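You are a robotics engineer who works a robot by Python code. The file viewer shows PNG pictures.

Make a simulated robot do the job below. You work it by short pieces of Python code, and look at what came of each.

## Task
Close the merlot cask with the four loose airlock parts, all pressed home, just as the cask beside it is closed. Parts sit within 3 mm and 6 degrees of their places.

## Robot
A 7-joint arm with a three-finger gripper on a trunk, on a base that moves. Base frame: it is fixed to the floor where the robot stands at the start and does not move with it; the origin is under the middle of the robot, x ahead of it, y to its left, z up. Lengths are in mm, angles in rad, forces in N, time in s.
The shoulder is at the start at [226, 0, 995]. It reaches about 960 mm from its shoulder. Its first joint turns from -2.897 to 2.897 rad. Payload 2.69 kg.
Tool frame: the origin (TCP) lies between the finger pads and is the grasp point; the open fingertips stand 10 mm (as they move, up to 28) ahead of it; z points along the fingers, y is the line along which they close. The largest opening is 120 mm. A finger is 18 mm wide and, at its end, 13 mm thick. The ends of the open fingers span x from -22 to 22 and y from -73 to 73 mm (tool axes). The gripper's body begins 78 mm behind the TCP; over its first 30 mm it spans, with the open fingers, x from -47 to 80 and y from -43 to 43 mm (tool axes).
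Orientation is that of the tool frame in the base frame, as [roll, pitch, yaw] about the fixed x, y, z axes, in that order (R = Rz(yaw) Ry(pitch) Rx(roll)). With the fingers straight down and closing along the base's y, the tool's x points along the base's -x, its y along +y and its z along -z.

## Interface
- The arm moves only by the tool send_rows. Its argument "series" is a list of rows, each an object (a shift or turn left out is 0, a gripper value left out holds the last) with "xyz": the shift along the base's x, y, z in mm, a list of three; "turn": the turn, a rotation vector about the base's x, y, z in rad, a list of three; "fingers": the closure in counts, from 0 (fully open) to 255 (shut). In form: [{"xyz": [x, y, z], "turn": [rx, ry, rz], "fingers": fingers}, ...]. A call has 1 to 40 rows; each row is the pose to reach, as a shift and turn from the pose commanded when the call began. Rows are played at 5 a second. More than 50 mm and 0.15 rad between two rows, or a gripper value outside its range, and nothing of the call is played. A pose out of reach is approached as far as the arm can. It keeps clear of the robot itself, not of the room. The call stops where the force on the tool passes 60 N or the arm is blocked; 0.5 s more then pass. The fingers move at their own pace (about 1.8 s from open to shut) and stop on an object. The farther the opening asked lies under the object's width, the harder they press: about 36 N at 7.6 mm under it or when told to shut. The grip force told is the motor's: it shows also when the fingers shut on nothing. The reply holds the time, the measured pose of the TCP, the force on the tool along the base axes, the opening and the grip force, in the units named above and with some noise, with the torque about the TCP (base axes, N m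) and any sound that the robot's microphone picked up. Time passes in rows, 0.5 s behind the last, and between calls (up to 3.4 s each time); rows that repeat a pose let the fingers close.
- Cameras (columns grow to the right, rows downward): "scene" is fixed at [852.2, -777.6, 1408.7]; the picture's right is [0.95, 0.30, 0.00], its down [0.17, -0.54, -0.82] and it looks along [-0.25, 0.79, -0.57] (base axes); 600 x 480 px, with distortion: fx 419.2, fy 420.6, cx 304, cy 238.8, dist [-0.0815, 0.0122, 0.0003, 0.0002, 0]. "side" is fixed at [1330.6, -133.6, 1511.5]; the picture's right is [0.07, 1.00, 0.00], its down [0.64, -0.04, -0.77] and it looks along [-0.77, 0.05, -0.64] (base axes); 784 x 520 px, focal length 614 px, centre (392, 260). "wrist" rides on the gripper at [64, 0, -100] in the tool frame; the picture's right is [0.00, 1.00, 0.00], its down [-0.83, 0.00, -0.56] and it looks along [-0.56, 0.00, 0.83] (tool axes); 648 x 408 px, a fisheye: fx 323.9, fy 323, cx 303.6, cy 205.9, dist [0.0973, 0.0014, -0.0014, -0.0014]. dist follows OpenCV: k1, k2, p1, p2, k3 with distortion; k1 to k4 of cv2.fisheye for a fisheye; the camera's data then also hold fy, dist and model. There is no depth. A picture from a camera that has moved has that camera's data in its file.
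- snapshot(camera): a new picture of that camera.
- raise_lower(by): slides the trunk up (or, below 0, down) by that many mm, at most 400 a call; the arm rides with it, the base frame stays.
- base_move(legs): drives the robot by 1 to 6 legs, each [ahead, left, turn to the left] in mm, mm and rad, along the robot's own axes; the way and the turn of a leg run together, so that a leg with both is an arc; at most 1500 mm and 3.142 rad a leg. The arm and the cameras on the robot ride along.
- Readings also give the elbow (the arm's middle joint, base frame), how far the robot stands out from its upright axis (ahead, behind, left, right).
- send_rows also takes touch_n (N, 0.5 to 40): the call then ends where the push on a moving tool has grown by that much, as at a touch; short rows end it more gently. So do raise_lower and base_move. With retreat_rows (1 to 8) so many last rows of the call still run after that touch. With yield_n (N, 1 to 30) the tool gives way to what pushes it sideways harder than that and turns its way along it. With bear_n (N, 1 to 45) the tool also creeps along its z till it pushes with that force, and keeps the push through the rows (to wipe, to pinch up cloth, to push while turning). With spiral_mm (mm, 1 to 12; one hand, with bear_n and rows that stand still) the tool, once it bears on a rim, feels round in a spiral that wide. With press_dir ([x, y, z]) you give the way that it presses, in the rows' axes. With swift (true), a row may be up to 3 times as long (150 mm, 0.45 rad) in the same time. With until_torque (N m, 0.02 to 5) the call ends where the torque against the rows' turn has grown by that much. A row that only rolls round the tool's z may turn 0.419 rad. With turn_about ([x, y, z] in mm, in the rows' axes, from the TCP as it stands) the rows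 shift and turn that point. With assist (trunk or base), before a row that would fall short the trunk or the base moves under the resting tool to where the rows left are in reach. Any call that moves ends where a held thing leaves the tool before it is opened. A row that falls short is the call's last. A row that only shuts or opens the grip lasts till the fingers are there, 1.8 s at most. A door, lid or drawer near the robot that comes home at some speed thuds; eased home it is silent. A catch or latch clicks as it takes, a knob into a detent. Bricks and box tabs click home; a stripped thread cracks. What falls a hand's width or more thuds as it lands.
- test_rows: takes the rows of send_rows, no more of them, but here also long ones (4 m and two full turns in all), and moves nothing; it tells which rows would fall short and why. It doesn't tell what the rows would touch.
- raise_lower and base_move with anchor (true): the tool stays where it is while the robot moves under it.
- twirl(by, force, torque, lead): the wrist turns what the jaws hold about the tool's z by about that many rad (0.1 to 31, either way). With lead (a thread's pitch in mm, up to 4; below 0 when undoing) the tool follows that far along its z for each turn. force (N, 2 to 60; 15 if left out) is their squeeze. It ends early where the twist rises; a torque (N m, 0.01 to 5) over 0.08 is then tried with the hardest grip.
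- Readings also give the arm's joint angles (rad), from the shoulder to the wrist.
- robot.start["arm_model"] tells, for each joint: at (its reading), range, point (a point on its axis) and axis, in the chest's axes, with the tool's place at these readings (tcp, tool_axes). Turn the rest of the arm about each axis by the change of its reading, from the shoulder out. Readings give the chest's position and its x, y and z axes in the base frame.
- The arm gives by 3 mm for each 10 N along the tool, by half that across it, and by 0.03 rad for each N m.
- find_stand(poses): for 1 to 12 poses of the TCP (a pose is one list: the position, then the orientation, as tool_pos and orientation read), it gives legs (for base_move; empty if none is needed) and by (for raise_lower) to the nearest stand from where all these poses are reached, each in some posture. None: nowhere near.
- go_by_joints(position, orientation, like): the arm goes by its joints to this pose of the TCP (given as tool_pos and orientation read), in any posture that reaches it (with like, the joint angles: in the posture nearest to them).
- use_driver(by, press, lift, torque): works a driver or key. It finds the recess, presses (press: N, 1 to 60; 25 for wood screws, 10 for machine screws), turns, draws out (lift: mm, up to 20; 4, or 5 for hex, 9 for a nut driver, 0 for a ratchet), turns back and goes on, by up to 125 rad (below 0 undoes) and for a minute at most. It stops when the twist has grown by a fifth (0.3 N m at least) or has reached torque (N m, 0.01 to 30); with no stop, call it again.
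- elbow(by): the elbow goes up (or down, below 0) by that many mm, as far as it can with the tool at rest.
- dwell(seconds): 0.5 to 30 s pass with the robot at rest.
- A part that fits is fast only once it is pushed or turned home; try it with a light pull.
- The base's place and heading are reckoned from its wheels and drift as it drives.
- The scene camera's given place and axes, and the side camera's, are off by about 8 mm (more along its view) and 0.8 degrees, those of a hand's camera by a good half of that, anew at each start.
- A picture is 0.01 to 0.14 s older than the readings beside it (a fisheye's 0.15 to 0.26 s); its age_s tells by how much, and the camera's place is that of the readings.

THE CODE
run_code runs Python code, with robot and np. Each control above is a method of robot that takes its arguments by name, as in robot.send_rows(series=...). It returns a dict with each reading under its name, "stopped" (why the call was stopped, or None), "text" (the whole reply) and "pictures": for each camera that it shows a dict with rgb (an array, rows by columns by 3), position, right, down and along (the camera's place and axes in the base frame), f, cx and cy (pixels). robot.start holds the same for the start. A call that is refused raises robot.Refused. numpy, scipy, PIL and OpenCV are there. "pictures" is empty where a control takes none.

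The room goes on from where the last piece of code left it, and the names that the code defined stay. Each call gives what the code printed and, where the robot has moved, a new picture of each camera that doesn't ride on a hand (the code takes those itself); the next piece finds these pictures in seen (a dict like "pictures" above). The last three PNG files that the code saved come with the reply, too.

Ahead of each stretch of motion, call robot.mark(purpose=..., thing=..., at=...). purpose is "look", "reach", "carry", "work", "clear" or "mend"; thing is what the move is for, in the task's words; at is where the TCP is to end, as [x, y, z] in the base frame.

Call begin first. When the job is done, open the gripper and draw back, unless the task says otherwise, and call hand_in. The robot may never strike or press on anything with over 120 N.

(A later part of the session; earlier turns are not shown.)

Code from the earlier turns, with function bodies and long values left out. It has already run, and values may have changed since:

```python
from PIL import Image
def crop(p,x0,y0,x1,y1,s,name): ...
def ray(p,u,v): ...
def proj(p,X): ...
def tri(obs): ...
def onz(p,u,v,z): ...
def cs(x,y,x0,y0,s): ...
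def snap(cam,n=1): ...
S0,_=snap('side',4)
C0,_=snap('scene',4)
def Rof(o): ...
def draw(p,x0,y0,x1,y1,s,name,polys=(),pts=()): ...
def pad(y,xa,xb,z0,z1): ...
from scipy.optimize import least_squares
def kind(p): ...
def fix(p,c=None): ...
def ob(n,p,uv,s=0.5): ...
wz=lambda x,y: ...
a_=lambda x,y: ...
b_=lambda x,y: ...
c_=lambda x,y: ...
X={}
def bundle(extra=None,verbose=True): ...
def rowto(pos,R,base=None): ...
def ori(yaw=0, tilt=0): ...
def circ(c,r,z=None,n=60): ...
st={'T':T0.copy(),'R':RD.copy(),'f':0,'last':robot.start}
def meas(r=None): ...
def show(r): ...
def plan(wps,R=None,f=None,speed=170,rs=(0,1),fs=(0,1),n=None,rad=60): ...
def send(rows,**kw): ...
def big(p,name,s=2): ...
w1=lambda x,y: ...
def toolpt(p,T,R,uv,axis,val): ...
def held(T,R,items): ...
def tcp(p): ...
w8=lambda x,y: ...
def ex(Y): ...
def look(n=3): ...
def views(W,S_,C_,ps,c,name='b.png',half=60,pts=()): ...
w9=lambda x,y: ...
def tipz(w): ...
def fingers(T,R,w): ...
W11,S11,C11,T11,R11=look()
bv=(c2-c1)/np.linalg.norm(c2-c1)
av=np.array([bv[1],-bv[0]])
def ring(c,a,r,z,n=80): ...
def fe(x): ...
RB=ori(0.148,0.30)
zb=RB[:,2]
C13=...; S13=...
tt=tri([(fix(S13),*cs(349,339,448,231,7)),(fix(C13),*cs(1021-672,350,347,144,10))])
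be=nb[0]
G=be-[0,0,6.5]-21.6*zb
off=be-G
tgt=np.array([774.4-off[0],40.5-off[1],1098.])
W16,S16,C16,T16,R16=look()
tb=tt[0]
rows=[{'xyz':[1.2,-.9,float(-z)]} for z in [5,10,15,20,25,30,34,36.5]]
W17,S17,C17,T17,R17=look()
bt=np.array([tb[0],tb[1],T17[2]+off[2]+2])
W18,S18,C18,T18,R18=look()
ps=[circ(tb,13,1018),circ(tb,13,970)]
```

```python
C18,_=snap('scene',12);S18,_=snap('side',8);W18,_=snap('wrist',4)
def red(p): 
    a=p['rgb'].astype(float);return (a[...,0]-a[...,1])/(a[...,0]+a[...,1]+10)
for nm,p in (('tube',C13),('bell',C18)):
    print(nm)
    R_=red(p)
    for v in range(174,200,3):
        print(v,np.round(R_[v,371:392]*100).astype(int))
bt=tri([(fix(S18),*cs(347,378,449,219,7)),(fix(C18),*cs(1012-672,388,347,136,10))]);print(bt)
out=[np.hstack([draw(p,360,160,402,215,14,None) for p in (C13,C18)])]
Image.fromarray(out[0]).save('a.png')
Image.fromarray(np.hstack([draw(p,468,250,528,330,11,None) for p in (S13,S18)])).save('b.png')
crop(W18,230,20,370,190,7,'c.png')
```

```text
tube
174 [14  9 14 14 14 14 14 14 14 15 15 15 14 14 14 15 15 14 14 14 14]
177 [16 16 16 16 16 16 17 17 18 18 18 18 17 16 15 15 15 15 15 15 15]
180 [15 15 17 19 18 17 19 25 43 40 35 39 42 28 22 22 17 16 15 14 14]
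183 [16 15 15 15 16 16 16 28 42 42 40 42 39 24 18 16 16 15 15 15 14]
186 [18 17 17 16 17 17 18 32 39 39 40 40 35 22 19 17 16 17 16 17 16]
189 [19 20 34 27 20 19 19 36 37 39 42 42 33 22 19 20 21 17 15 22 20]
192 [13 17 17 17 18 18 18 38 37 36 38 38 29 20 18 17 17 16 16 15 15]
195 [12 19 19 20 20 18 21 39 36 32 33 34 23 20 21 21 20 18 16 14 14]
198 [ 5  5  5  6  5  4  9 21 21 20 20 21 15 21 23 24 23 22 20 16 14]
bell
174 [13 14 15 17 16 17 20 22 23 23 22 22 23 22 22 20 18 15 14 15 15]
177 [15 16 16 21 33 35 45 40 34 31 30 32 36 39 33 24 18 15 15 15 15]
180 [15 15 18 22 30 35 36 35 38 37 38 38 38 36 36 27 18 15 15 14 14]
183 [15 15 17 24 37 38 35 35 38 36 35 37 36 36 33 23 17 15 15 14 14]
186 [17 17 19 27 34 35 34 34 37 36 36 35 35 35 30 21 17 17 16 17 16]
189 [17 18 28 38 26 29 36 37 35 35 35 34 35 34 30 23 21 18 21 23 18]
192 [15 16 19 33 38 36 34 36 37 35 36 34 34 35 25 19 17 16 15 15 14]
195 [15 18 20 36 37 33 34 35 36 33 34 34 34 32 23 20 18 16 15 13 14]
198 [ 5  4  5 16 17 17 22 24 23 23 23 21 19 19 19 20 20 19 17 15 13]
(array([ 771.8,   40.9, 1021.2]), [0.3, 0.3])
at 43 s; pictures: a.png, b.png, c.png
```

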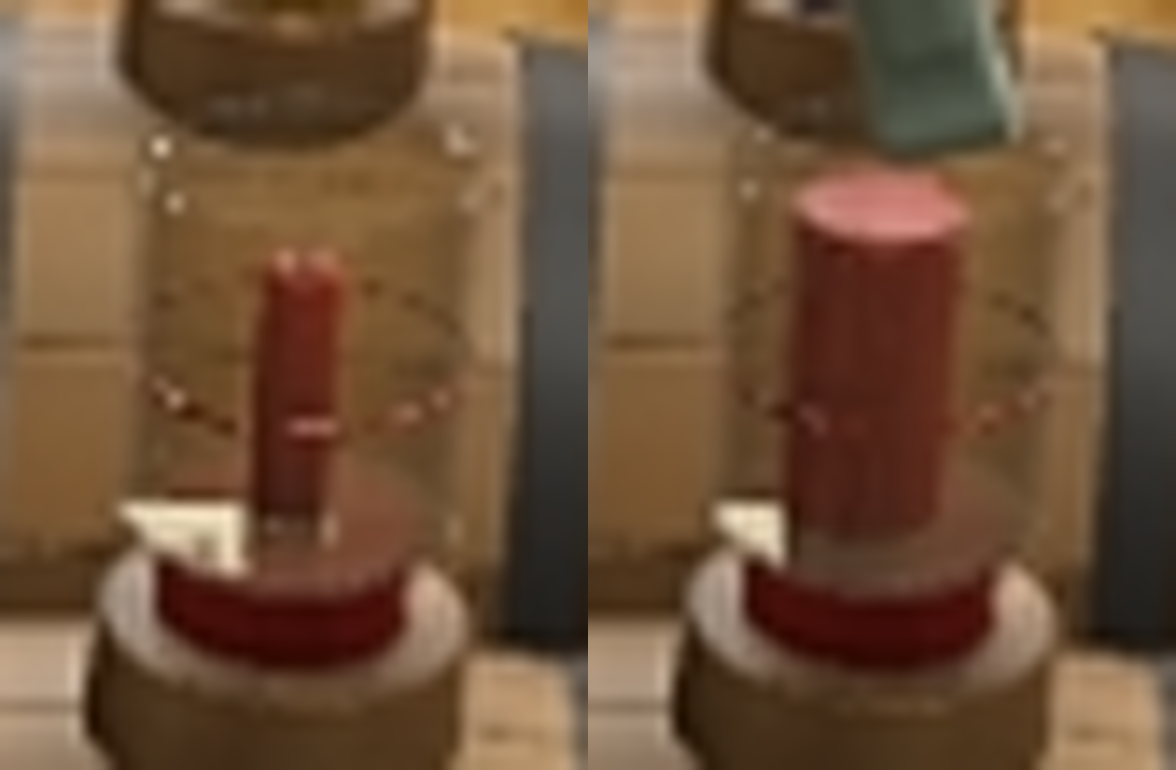

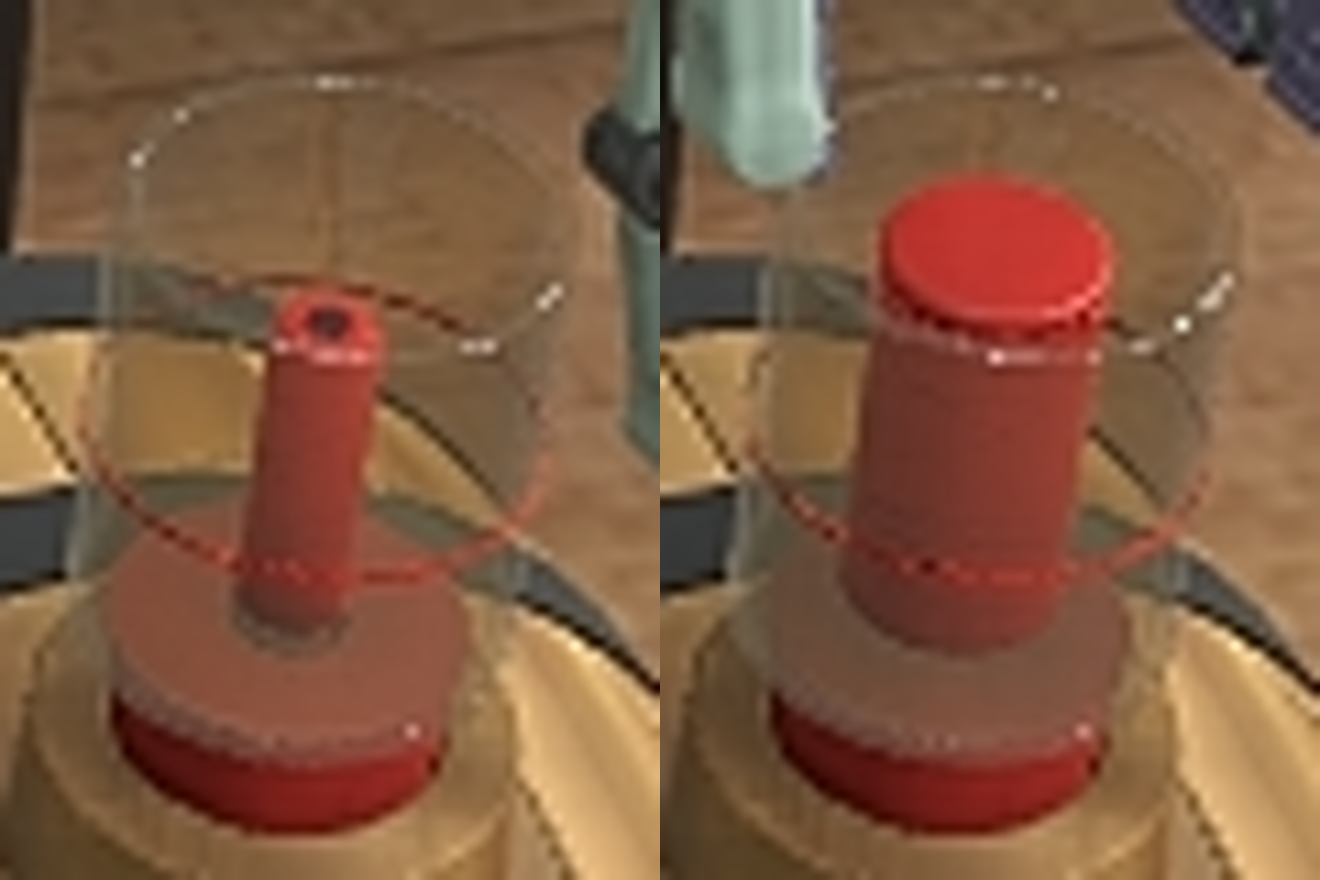

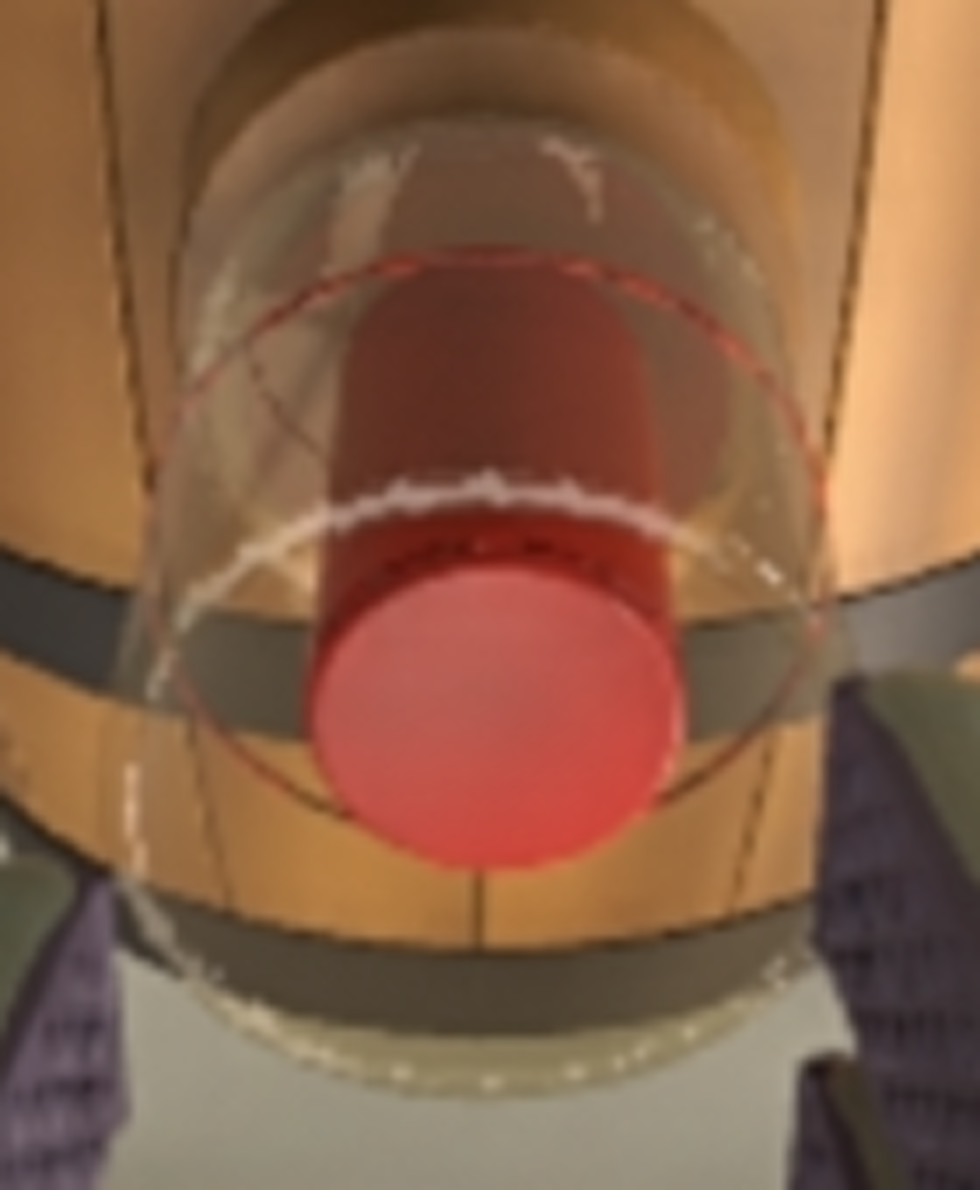

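```python
def fitc(sets,c0,r0):
    def f(x):
        res=[]
        for p,E,s in sets:
            q=proj(fix(p),circ(x[:3],x[3],n=720));cen=q.mean(0)
            for e in E:
                d=np.linalg.norm(q-e,axis=1);i=d.argmin();i=min(max(i,1),719)
                tg=q[i+1]-q[i-1];n=np.array([tg[1],-tg[0]]);n/=np.linalg.norm(n)
                res.append((e-q[i])@n/s)
        return res
    s=least_squares(f,np.r_[c0,r0],diff_step=1e-5);return s.x.round(2),np.round(np.std(s.fun),2)
sd=lambda L,o=0:[np.array(cs(x-o,y,468,250,11)) for x,y in L]
wr=lambda L:[np.array(cs(x,y,230,20,7)) for x,y in L]
rimS=sd([(995,83),(1050,93),(1222,287),(1183,323),(1140,347),(1000,357)],660)+sd([(138,158),(181,116),(330,81),(553,294),(478,347),(340,357),(290,346)])
rimW=wr([(490,490),(400,497),(340,513),(255,555),(190,612),(157,685),(133,790),(140,860),(165,950),(260,1020),(330,1052),(403,1073),(490,1082),(575,1072),(693,1032),(780,975),(770,572),(700,535),(600,500)])
rim=fitc([(S18,rimS,1),(W18,rimW,1)],[774,40,1027],25);print('rim',rim)
bS=sd([(995,176),(1000,320),(886,240),(1112,258),(920,196),(1080,200),(1085,301),(915,292)],660)
bW=wr([(495,565),(497,871),(312,715),(685,718),(365,607),(630,610),(368,826),(628,828)])
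bl=fitc([(S18,bS,1),(W18,bW,1)],[772,41,1021],13);print('bell',bl)
fS=sd([(760,470),(810,520),(880,555),(960,575),(1060,577),(1140,548),(1200,495),(750,435)],660)+sd([(330,283),(400,298),(450,322),(200,281)])
fW=wr([(480,253),(380,268),(290,306),(220,360),(175,420),(600,270),(690,315),(760,380),(815,480),(815,630),(760,730),(680,795),(320,808),(230,750)])
print('fill line',fitc([(S18,fS,1),(W18,fW,1)],[774,40,1000],25))
y=X['yellow lid'];ps=[circ(y,13,971.7),circ(y,13,1021),circ(y,25.5,1000)]
i1=draw(fix(S18),640,215,730,325,9,None,ps);i2=draw(fix(C18),355,115,410,180,15,None,ps)
Image.fromarray(np.hstack([i1[:975],i2])).save('a.png')
```

```text
rim (array([ 777.13,   42.41, 1031.89,   25.58]), np.float64(1.08))
bell (array([ 774.94,   41.92, 1024.4 ,   13.11]), np.float64(0.74))
fill line (array([ 778.04,   41.13, 1000.69,   27.07]), np.float64(0.74))
at 43 s; pictures: a.png
```

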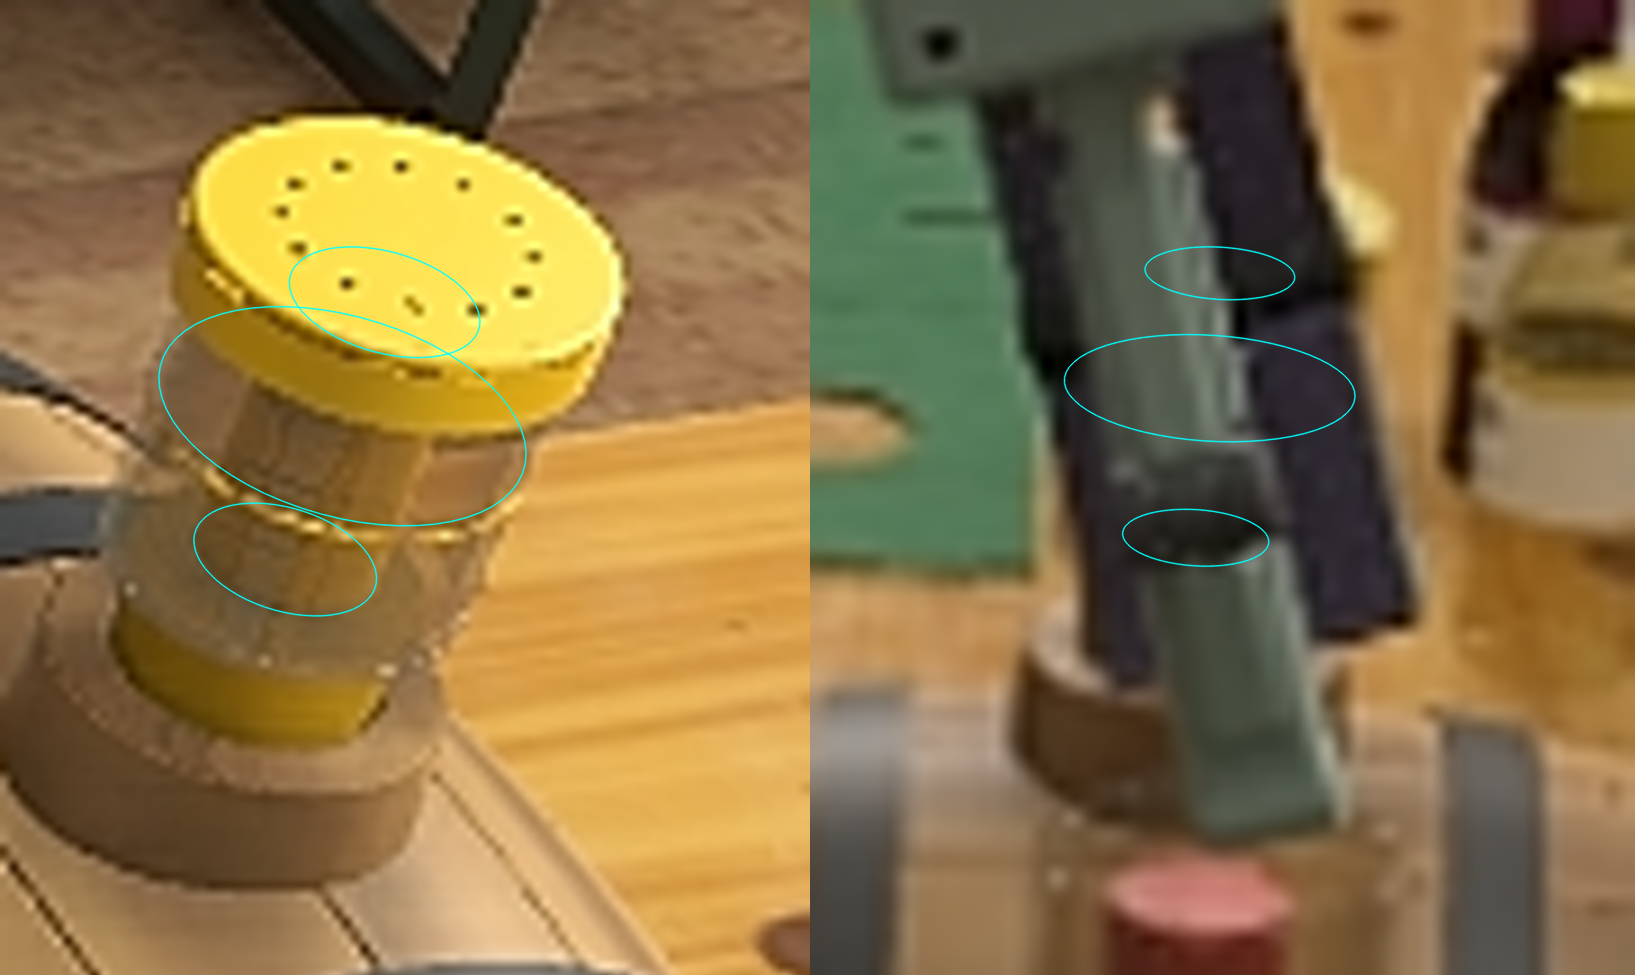

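```python
from scipy.ndimage import gaussian_filter1d
def edges(img,v,ul,ur,w=2.0):
    row=img[v].astype(float);xs=np.arange(len(row));xf=np.arange(ul-6,ur+6,.05)
    from scipy.interpolate import CubicSpline
    g=np.abs(CubicSpline(xs,row)(xf,1));out=[]
    for u in(ul,ur):
        m=np.abs(xf-u)<w;ww=g[m]**2;out.append((xf[m]*ww).sum()/ww.sum())
    return out
def lateral(p,img,z,rad,c,rows=1):
    q=fix(p);u,v=proj(q,[c[0],c[1],z])[0];res=[]
    for vv in range(int(round(v))-rows,int(round(v))+rows+1):
        zz=np.linspace(z-15,z+15,61);ax=proj(q,np.c_[np.full(61,c[0]),np.full(61,c[1]),zz]);u0=np.interp(vv,ax[::-1,1],ax[::-1,0])
        sc=np.linalg.norm(proj(q,np.array([c[0],c[1],z])+q['right'])[0]-[u,v])
        l,r_=u0-rad*sc,u0+rad*sc
        for _ in range(3): l,r_=edges(img,vv,l,r_)
        res.append((((l+r_)/2-u0)/sc,(r_-l)/2/sc))
    return np.mean(res,0).round(2)
c=np.array([775.5,40.9])
for nm,p,p2 in(('scene',C18,C13),('side',S18,S13)):
    print(nm,'offset to picture right, radius')
    for z in (980,990,1000,1007): print(' tube',z,lateral(p2,red(p2),z,6.4,c),' bell',lateral(p,red(p),z,13,c+[-2.5,0]) [0]+ (np.array([-2.5,0,0])@fix(p)['right']).round(2))
print('collar scene',[lateral(C0,C0['rgb'].astype(float).sum(2),z,r_,c,0) for z,r_ in((952,19.3),(945,30),(940,30))])
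print('bung scene',[lateral(C11,red(C11),z,20.5,c,0) for z in(958,962,966)],[lateral(C18,red(C18),z,20,c,0) for z in(952,955,958)])
print('collar side',lateral(S0,S0['rgb'].astype(float).sum(2),952,19.3,c,0),'bung side',[lateral(S11,red(S11),z,20.5,c,0) for z in(955,960,966)])
```

```text
scene offset to picture right, radius
 tube 980 [-0.83  5.87]  bell -2.8000000000000003
 tube 990 [-1.3   6.31]  bell -2.91
 tube 1000 [-1.37  6.06]  bell -3.21
 tube 1007 [-1.38  5.64]  bell -3.1500000000000004
side offset to picture right, radius
 tube 980 [-1.06  6.8 ]  bell -0.8899999999999999
 tube 990 [-0.61  6.42]  bell -0.36
 tube 1000 [-0.42  6.71]  bell -0.54
 tube 1007 [-0.68  6.77]  bell -0.45
collar scene [array([ 0.19, 19.88]), array([ 0.03, 28.81]), array([-2.000e-02,  3.016e+01])]
bung scene [array([ 0.06, 19.5 ]), array([ 0.79, 21.51]), array([-0.03, 21.61])] [array([ 0.05, 19.31]), array([-0.4 , 19.22]), array([-0.2 , 19.59])]
collar side [-0.43 19.63] bung side [array([ 0.08, 20.22]), array([ 0.37, 20.67]), array([-0.59, 21.52])]
at 43 s; pictures: none, as the robot has not moved
```

```python
robot.mark(purpose='mend',thing='airlock bell (inner cap)',at=[760,69.4,1053])
r=send(plan([(760,69.4,1074),(760,69.4,1058)],speed=70,rad=10))
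r=send([{'xyz':[0,0,float(-z)]} for z in [1.5,2.5,3.5,4.3,5.1,5.9,6.7,7.5,8.3]],touch_n=1.5)
W19,S19,C19,T19,R19=look()
crop(W19,160,40,340,230,5,'a.png')
views(W19,S19,C19,[],tb+[0,0,5],name='c.png',half=60)
```

```text
time: 44.2
tool_pos: [758.9, 70.3, 1058.0]
orientation: [3.141, 0.297, -2.992]
contact_force: [0.0, 0.0, 0.7]
ft_torque: [0.03, -0.05, 0.02]
grip_width: 49.7
gripper_force: 0.0
joint angles: [-1.031, 1.981, 1.187, 1.614, 1.351, 1.707, 2.306]
elbow: [421.8, 261.4, 1152.7]
joints allow a turn about the tool's z of: [0.698, -5.236]
trunk travel left (down, up): [-572.0, 41.0]
robot x, y, heading: [1.8, -1.0, 0.001]
stands out: [784.0, 306.0, 333.0, 306.0]
chest position: [125.8, 0.6, 994.9]
chest axes: [[1.0, 0.0, 0.0], [0.0, 1.0, 0.0], [0.0, 0.0, 1.0]]
cmd [ 760.    69.4 1058. ]
time: 46.0
tool_pos: [758.1, 69.2, 1053.1]
orientation: [-3.14, 0.297, -2.992]
contact_force: [-0.6, 0.3, 0.5]
ft_torque: [0.01, -0.01, 0.0]
grip_width: 49.7
gripper_force: 0.1
joint angles: [-1.033, 1.976, 1.192, 1.621, 1.354, 1.702, 2.302]
elbow: [421.1, 264.6, 1151.0]
joints allow a turn about the tool's z of: [0.698, -5.236]
trunk travel left (down, up): [-572.0, 41.0]
robot x, y, heading: [1.8, -1.0, 0.001]
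stands out: [784.0, 306.0, 334.0, 306.0]
chest position: [125.7, 0.6, 994.9]
chest axes: [[1.0, 0.0, 0.0001], [0.0, 1.0, 0.0], [-0.0001, 0.0, 1.0]]
stopped in row 7: the force on the tool changed by as much as was asked; the commanded pose now lies on the row's line, as far along as the tool got
cmd [ 758.1   69.2 1053.1]
tcp by camera [ 757.9   69.  1054.1] [ 0.0212 -0.2978  0.1509]
side crop 449 216 7 width 672
scene crop 348 134 10 width 670
at 46 s; pictures: scene, side, a.png, c.png
```

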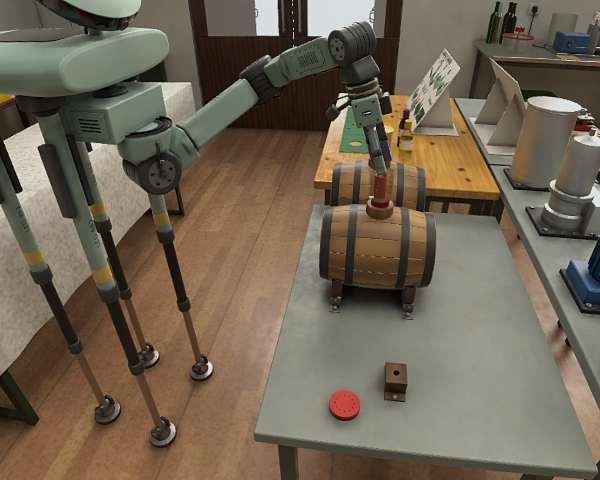

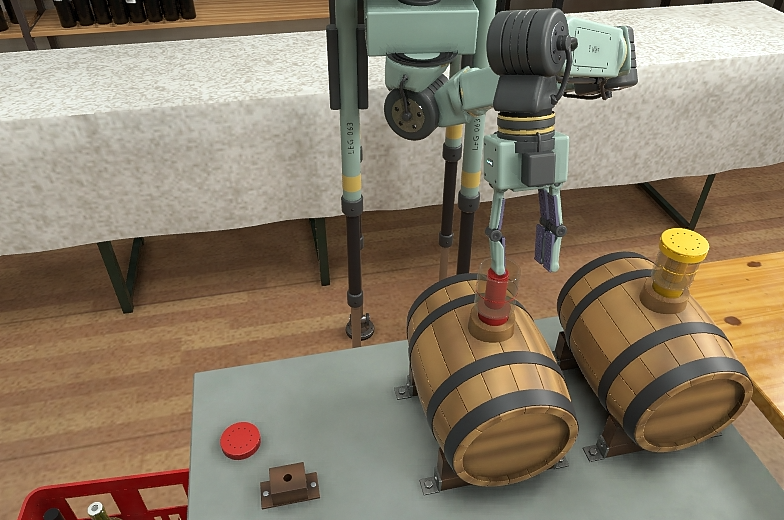

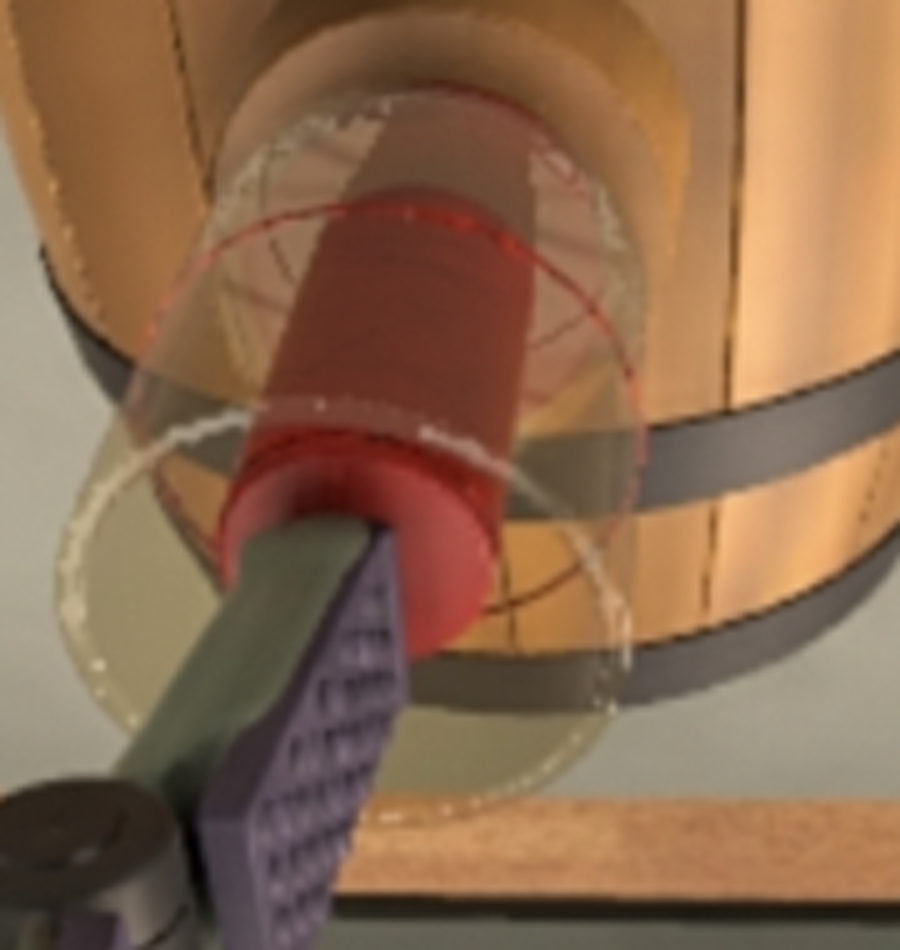

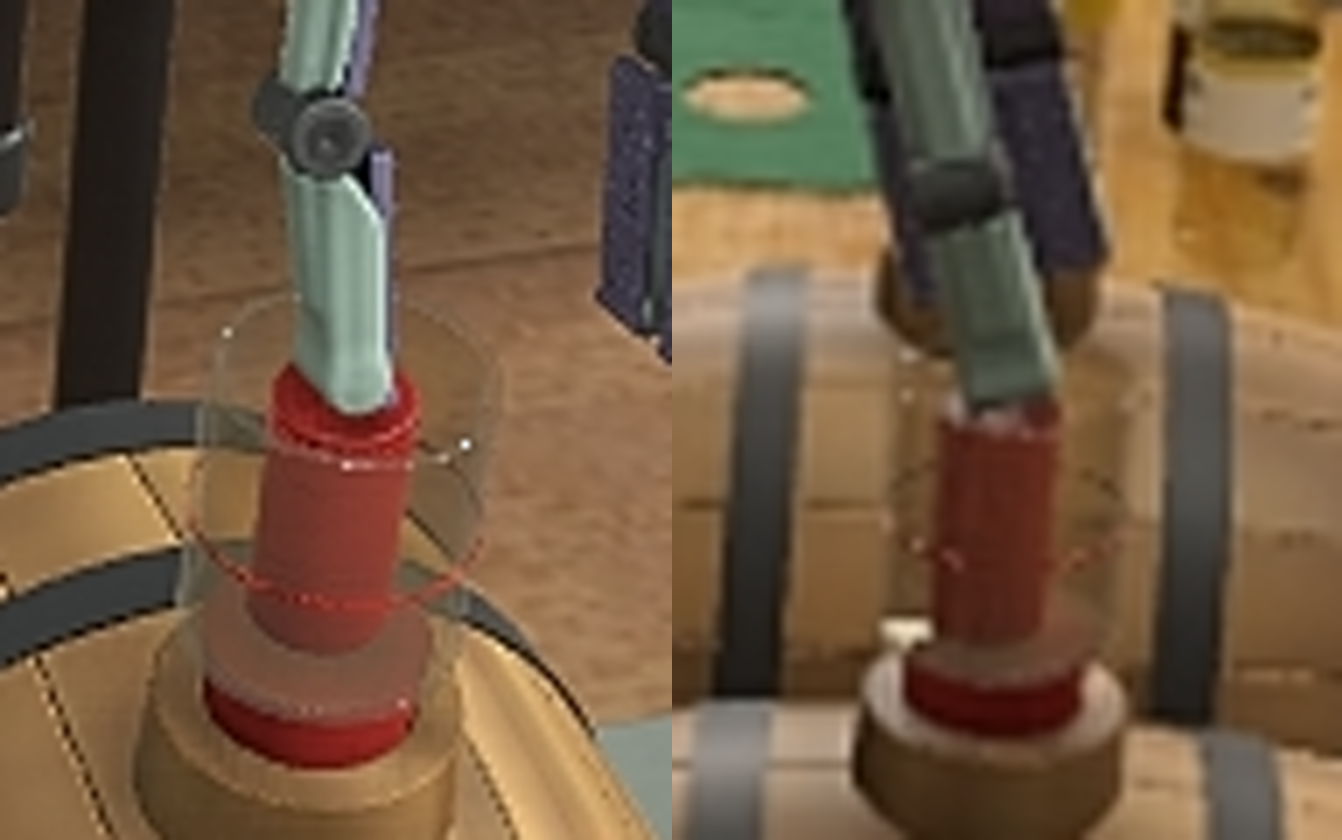

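```python
def belloff():
    Cn,_=snap('scene',8);Sn,_=snap('side',5)
    for nm,p in(('scene',Cn),('side',Sn)):
        print(nm,[round(float(lateral(p,red(p),z,13,c+[-1,0])[0]+np.array([-1,0,0])@fix(p)['right']),2) for z in (980,990,1000,1007)])
    return Cn,Sn
belloff()
r=send([{'xyz':[0,0,-.6]},{'xyz':[.9,0.1,-.6]},{'xyz':[1.8,0.2,-.6]},{'xyz':[2.7,0.3,-.6]}])
C20,S20=belloff();W20,_=snap('wrist',3)
crop(W20,160,40,340,230,5,'a.png')
views(W20,S20,C20,[],tb+[0,0,5],name='c.png',half=60)
```

```text
scene [-2.83, -3.29, -3.46, -3.5]
side [-1.44, -0.79, -0.9, -0.99]
time: 47.1
tool_pos: [762.4, 69.7, 1055.5]
orientation: [-3.138, 0.297, -2.99]
contact_force: [-0.9, -0.1, 2.8]
ft_torque: [-0.12, 0.01, -0.02]
grip_width: 49.6
gripper_force: 0.4
joint angles: [-1.025, 1.976, 1.196, 1.607, 1.356, 1.702, 2.309]
elbow: [422.5, 260.1, 1147.9]
joints allow a turn about the tool's z of: [0.698, -5.236]
trunk travel left (down, up): [-572.0, 41.0]
robot x, y, heading: [1.8, -1.0, 0.001]
stands out: [787.0, 306.0, 333.0, 306.0]
chest position: [125.6, 0.6, 995.0]
chest axes: [[1.0, 0.0, 0.0003], [0.0, 1.0, 0.0001], [-0.0003, -0.0001, 1.0]]
cmd [ 760.8   69.5 1052.5]
scene [-2.23, -2.37, -2.0, -1.7]
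side [-1.11, -0.39, -0.47, -0.44]
side crop 449 216 7 width 672
scene crop 348 134 10 width 670
at 47 s; pictures: scene, side, a.png, c.png
```

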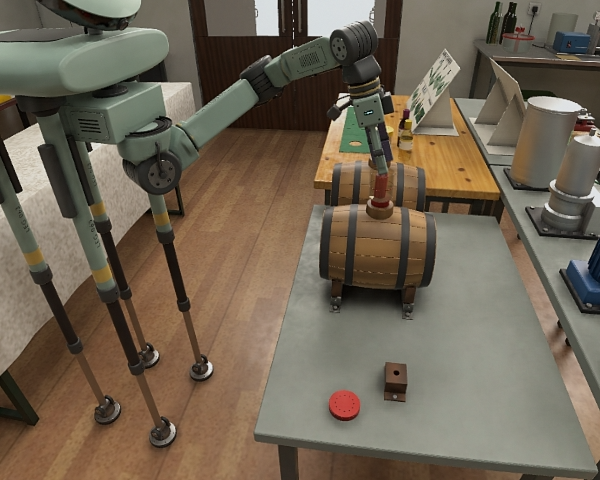

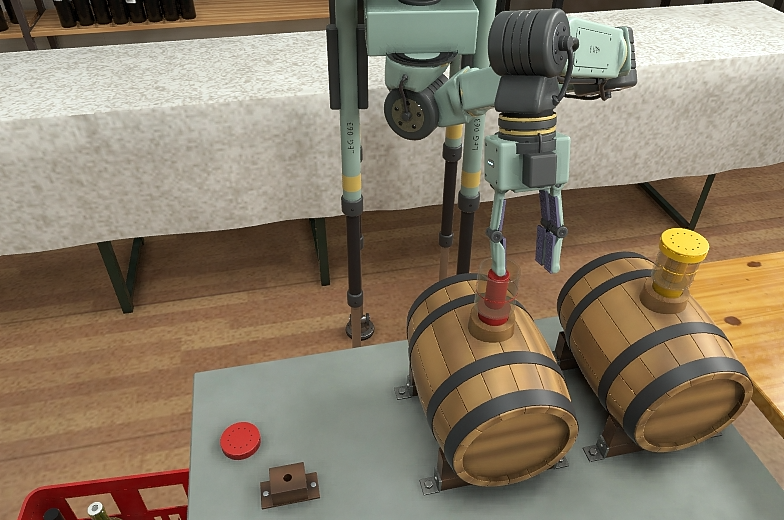

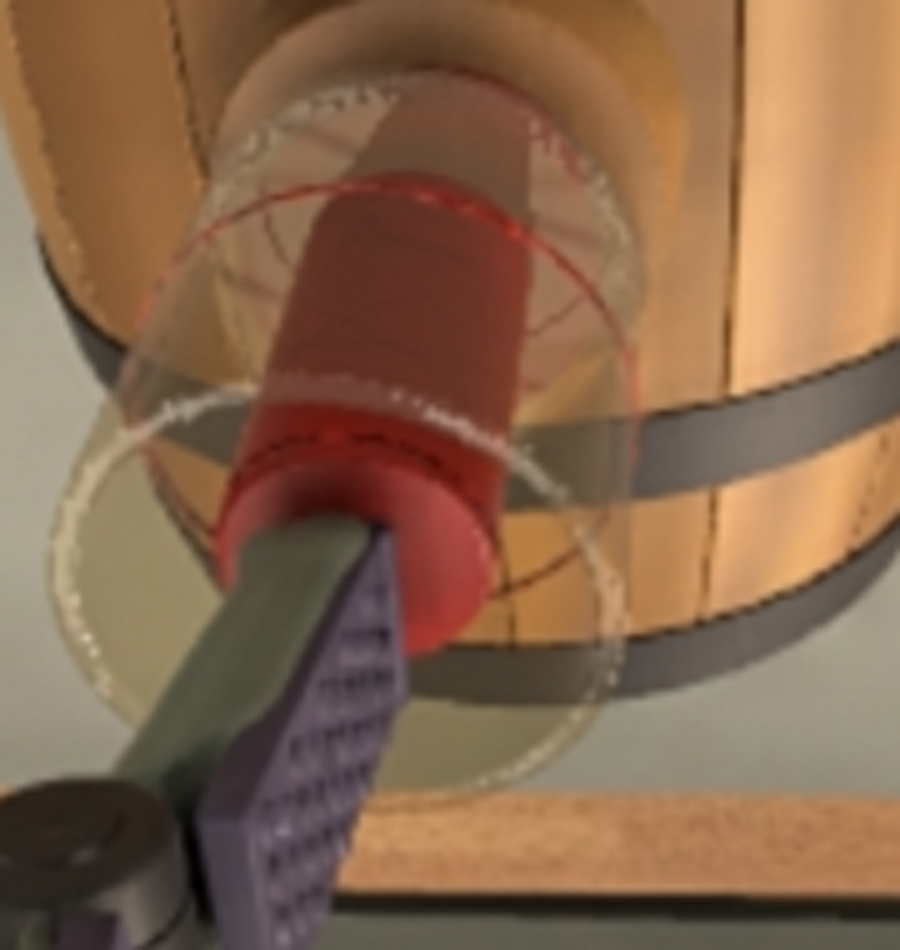

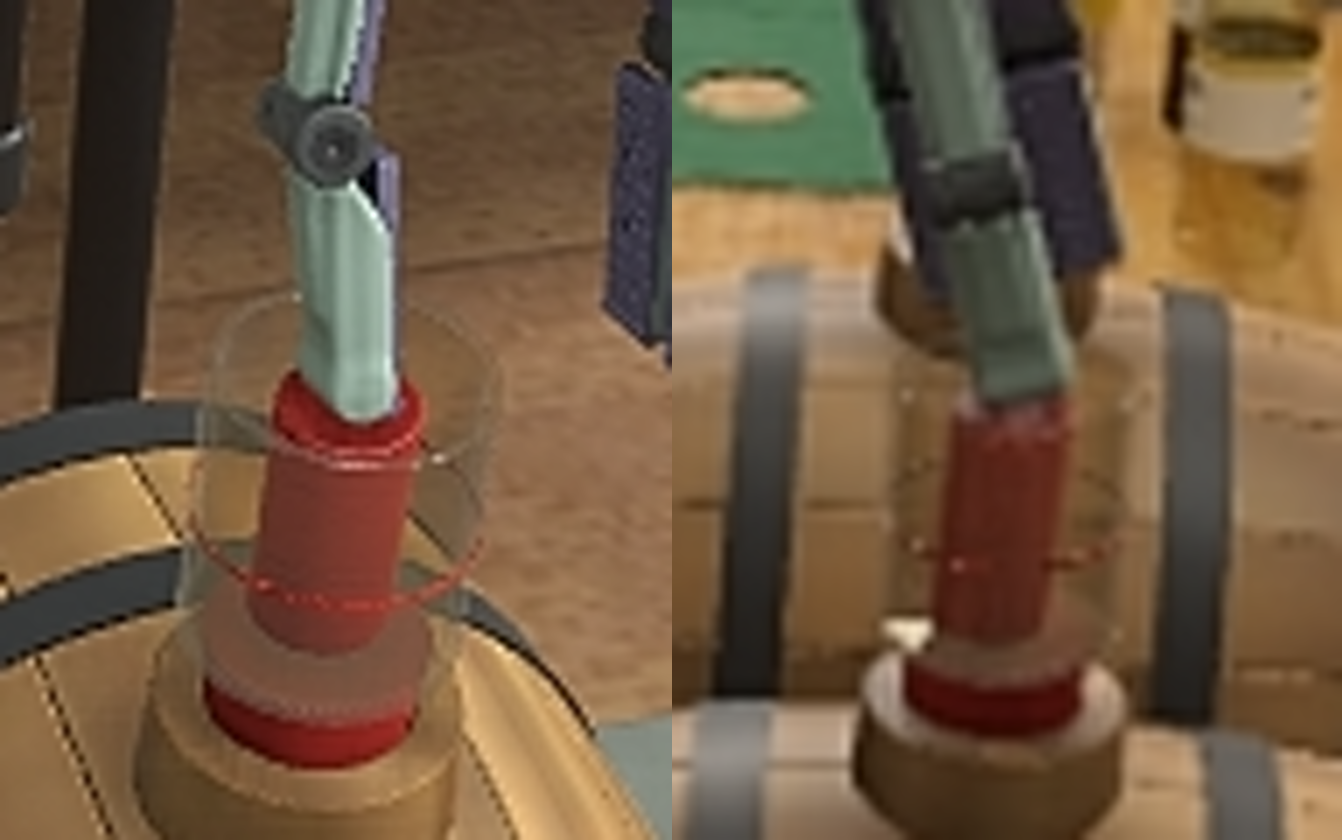

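```python
belloff()
a3=np.r_[av,0]
f3=lambda v:[float(x) for x in v]
up=np.array([0,0,1.])
b3=np.r_[bv,0]
r=send([{'xyz':f3(-1.3*a3+.4*up)},{'xyz':f3(-2.4*a3+1.5*up)},{'xyz':f3(-5*a3+4*up)},{'xyz':f3(-12.3*a3+b3+4*up)},{'xyz':f3(-12.3*a3+b3+2.2*up)}])
r=send([{'xyz':[0,0,float(-z)]} for z in [.8,1.6,2.4,3.2,4.0,4.8]],touch_n=1.5)
C21,S21=belloff();W21,_=snap('wrist',3)
crop(W21,160,40,340,230,5,'a.png')
views(W21,S21,C21,[],tb+[0,0,5],name='c.png',half=60)
```

```text
scene [-2.18, -2.41, -1.93, -1.58]
side [-1.12, -0.42, -0.47, -0.44]
time: 48.5
tool_pos: [750.0, 68.5, 1055.8]
orientation: [3.141, 0.297, -2.992]
contact_force: [-1.1, -0.2, 0.3]
ft_torque: [-0.01, 0.02, 0.04]
grip_width: 49.7
gripper_force: 0.0
joint angles: [-1.052, 1.977, 1.176, 1.649, 1.344, 1.707, 2.288]
elbow: [415.4, 266.4, 1149.4]
joints allow a turn about the tool's z of: [0.698, -5.236]
trunk travel left (down, up): [-572.0, 41.0]
robot x, y, heading: [1.8, -1.0, 0.001]
stands out: [775.0, 306.0, 338.0, 306.0]
chest position: [125.8, 0.6, 994.9]
chest axes: [[1.0, 0.0, 0.0], [0.0, 1.0, 0.0], [0.0, 0.0, 1.0]]
cmd [ 748.5   68.7 1054.7]
time: 50.3
tool_pos: [749.0, 68.2, 1052.9]
orientation: [-3.14, 0.297, -2.992]
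contact_force: [0.2, 0.4, 0.9]
ft_torque: [0.0, 0.02, 0.01]
grip_width: 49.7
gripper_force: 0.0
joint angles: [-1.054, 1.974, 1.178, 1.656, 1.347, 1.703, 2.286]
elbow: [414.8, 268.4, 1149.2]
joints allow a turn about the tool's z of: [0.698, -5.236]
trunk travel left (down, up): [-572.0, 41.0]
robot x, y, heading: [1.8, -1.0, 0.001]
stands out: [775.0, 306.0, 339.0, 306.0]
chest position: [125.8, 0.6, 994.9]
chest axes: [[1.0, 0.0, 0.0], [0.0, 1.0, 0.0], [0.0, 0.0, 1.0]]
stopped in row 6: the force on the tool changed by as much as was asked; the commanded pose now lies on the row's line, as far along as the tool got
cmd [ 749.    68.2 1052.9]
scene [-2.68, -2.97, -3.33, -3.31]
side [-1.11, -0.73, -0.96, -0.89]
side crop 449 216 7 width 672
scene crop 348 134 10 width 670
at 50 s; pictures: scene, side, a.png, c.png
```

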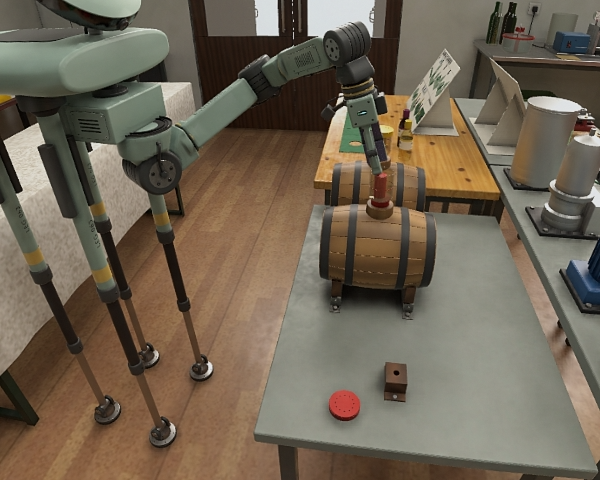

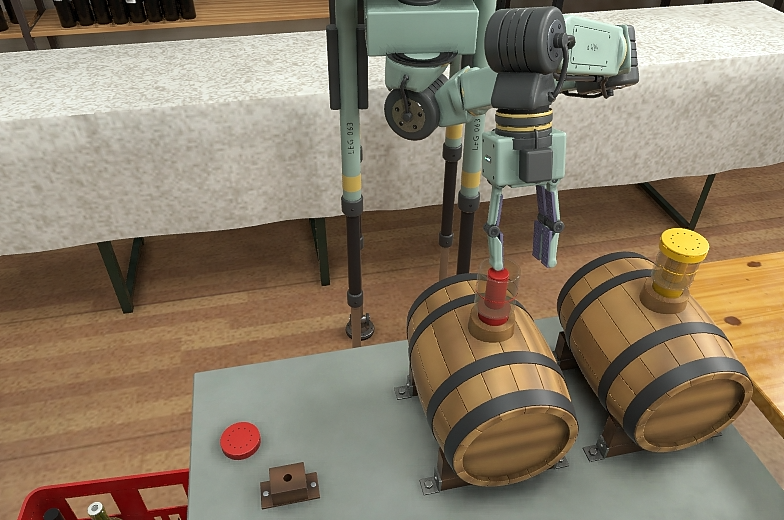

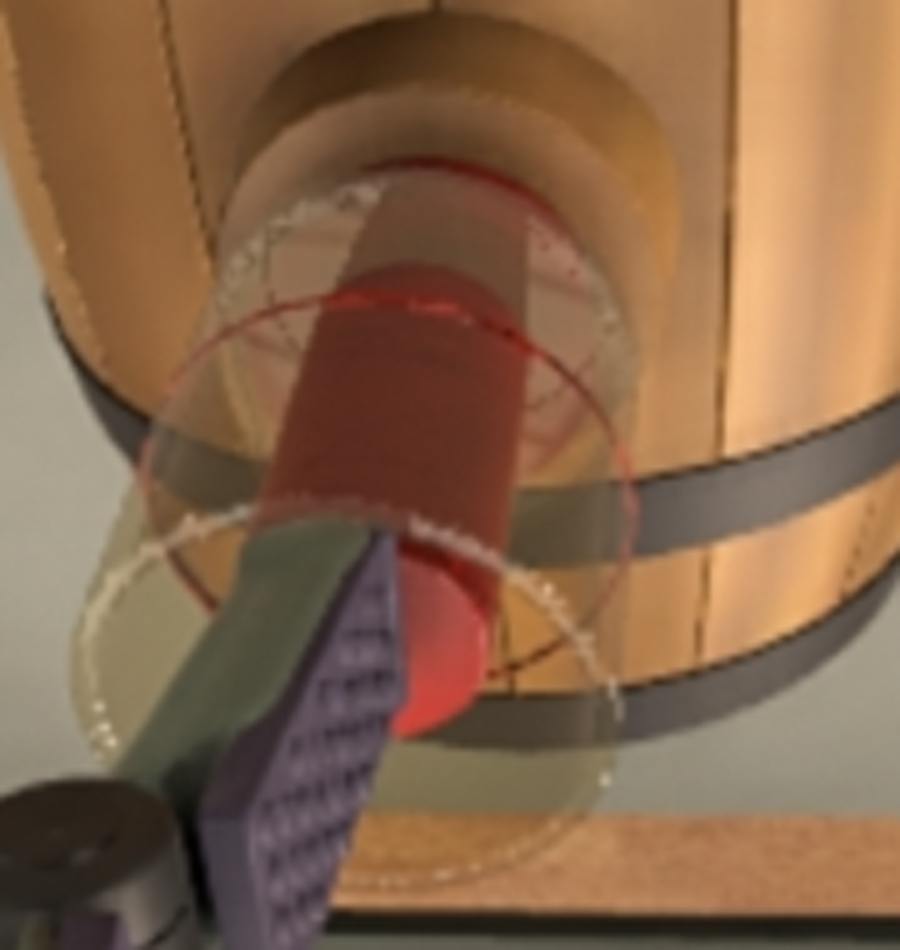

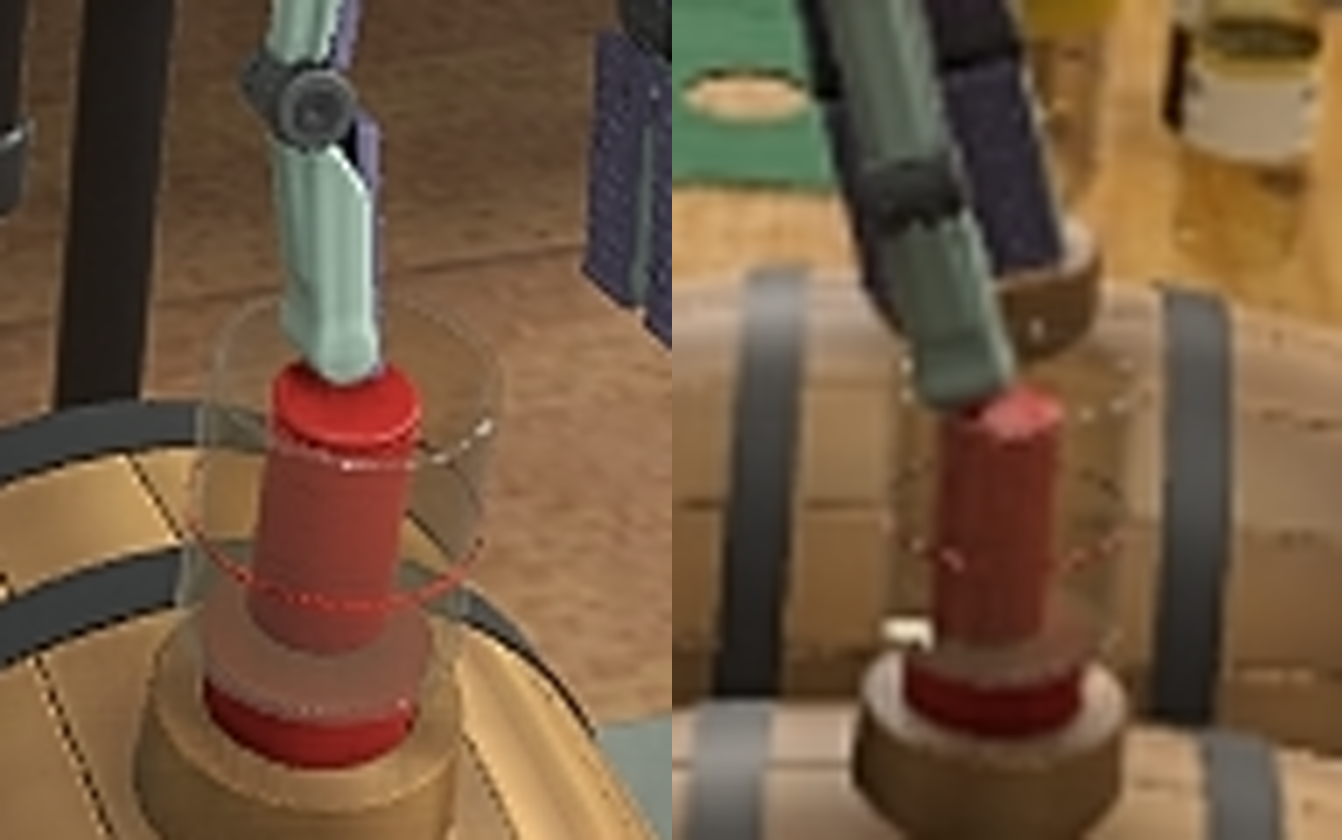

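```python
r=send([{'xyz':[0,0,-.5]},{'xyz':[.9,0.15,-.5]},{'xyz':[1.8,0.3,-.5]},{'xyz':[2.7,0.45,-.5]},{'xyz':[2.7,0.45,-.5]},{'xyz':[2.7,0.45,-.5]}])
C22,S22=belloff();W22,_=snap('wrist',3)
crop(W22,160,40,340,230,5,'a.png')
views(W22,S22,C22,[],tb+[0,0,5],name='c.png',half=60)
```

```text
time: 51.6
tool_pos: [751.3, 69.9, 1053.3]
orientation: [-3.138, 0.297, -2.992]
contact_force: [-1.5, 0.1, 2.2]
mean force: [-0.49, 0.07, 2.55]
ft_torque: [-0.08, 0.01, -0.02]
grip_width: 49.8
gripper_force: 0.2
joint angles: [-1.051, 1.972, 1.182, 1.649, 1.349, 1.702, 2.292]
elbow: [417.9, 267.4, 1147.4]
joints allow a turn about the tool's z of: [0.698, -5.236]
trunk travel left (down, up): [-572.0, 41.0]
robot x, y, heading: [1.8, -1.0, 0.001]
stands out: [777.0, 306.0, 338.0, 306.0]
chest position: [125.6, 0.6, 995.0]
chest axes: [[1.0, 0.0, 0.0003], [0.0, 1.0, 0.0], [-0.0003, 0.0, 1.0]]
cmd [ 751.7   68.6 1052.4]
scene [-1.04, -1.64, -1.68, -1.65]
side [-0.37, 0.36, 0.21, 0.06]
side crop 449 216 7 width 672
scene crop 348 134 10 width 670
at 52 s; pictures: scene, side, a.png, c.png
```

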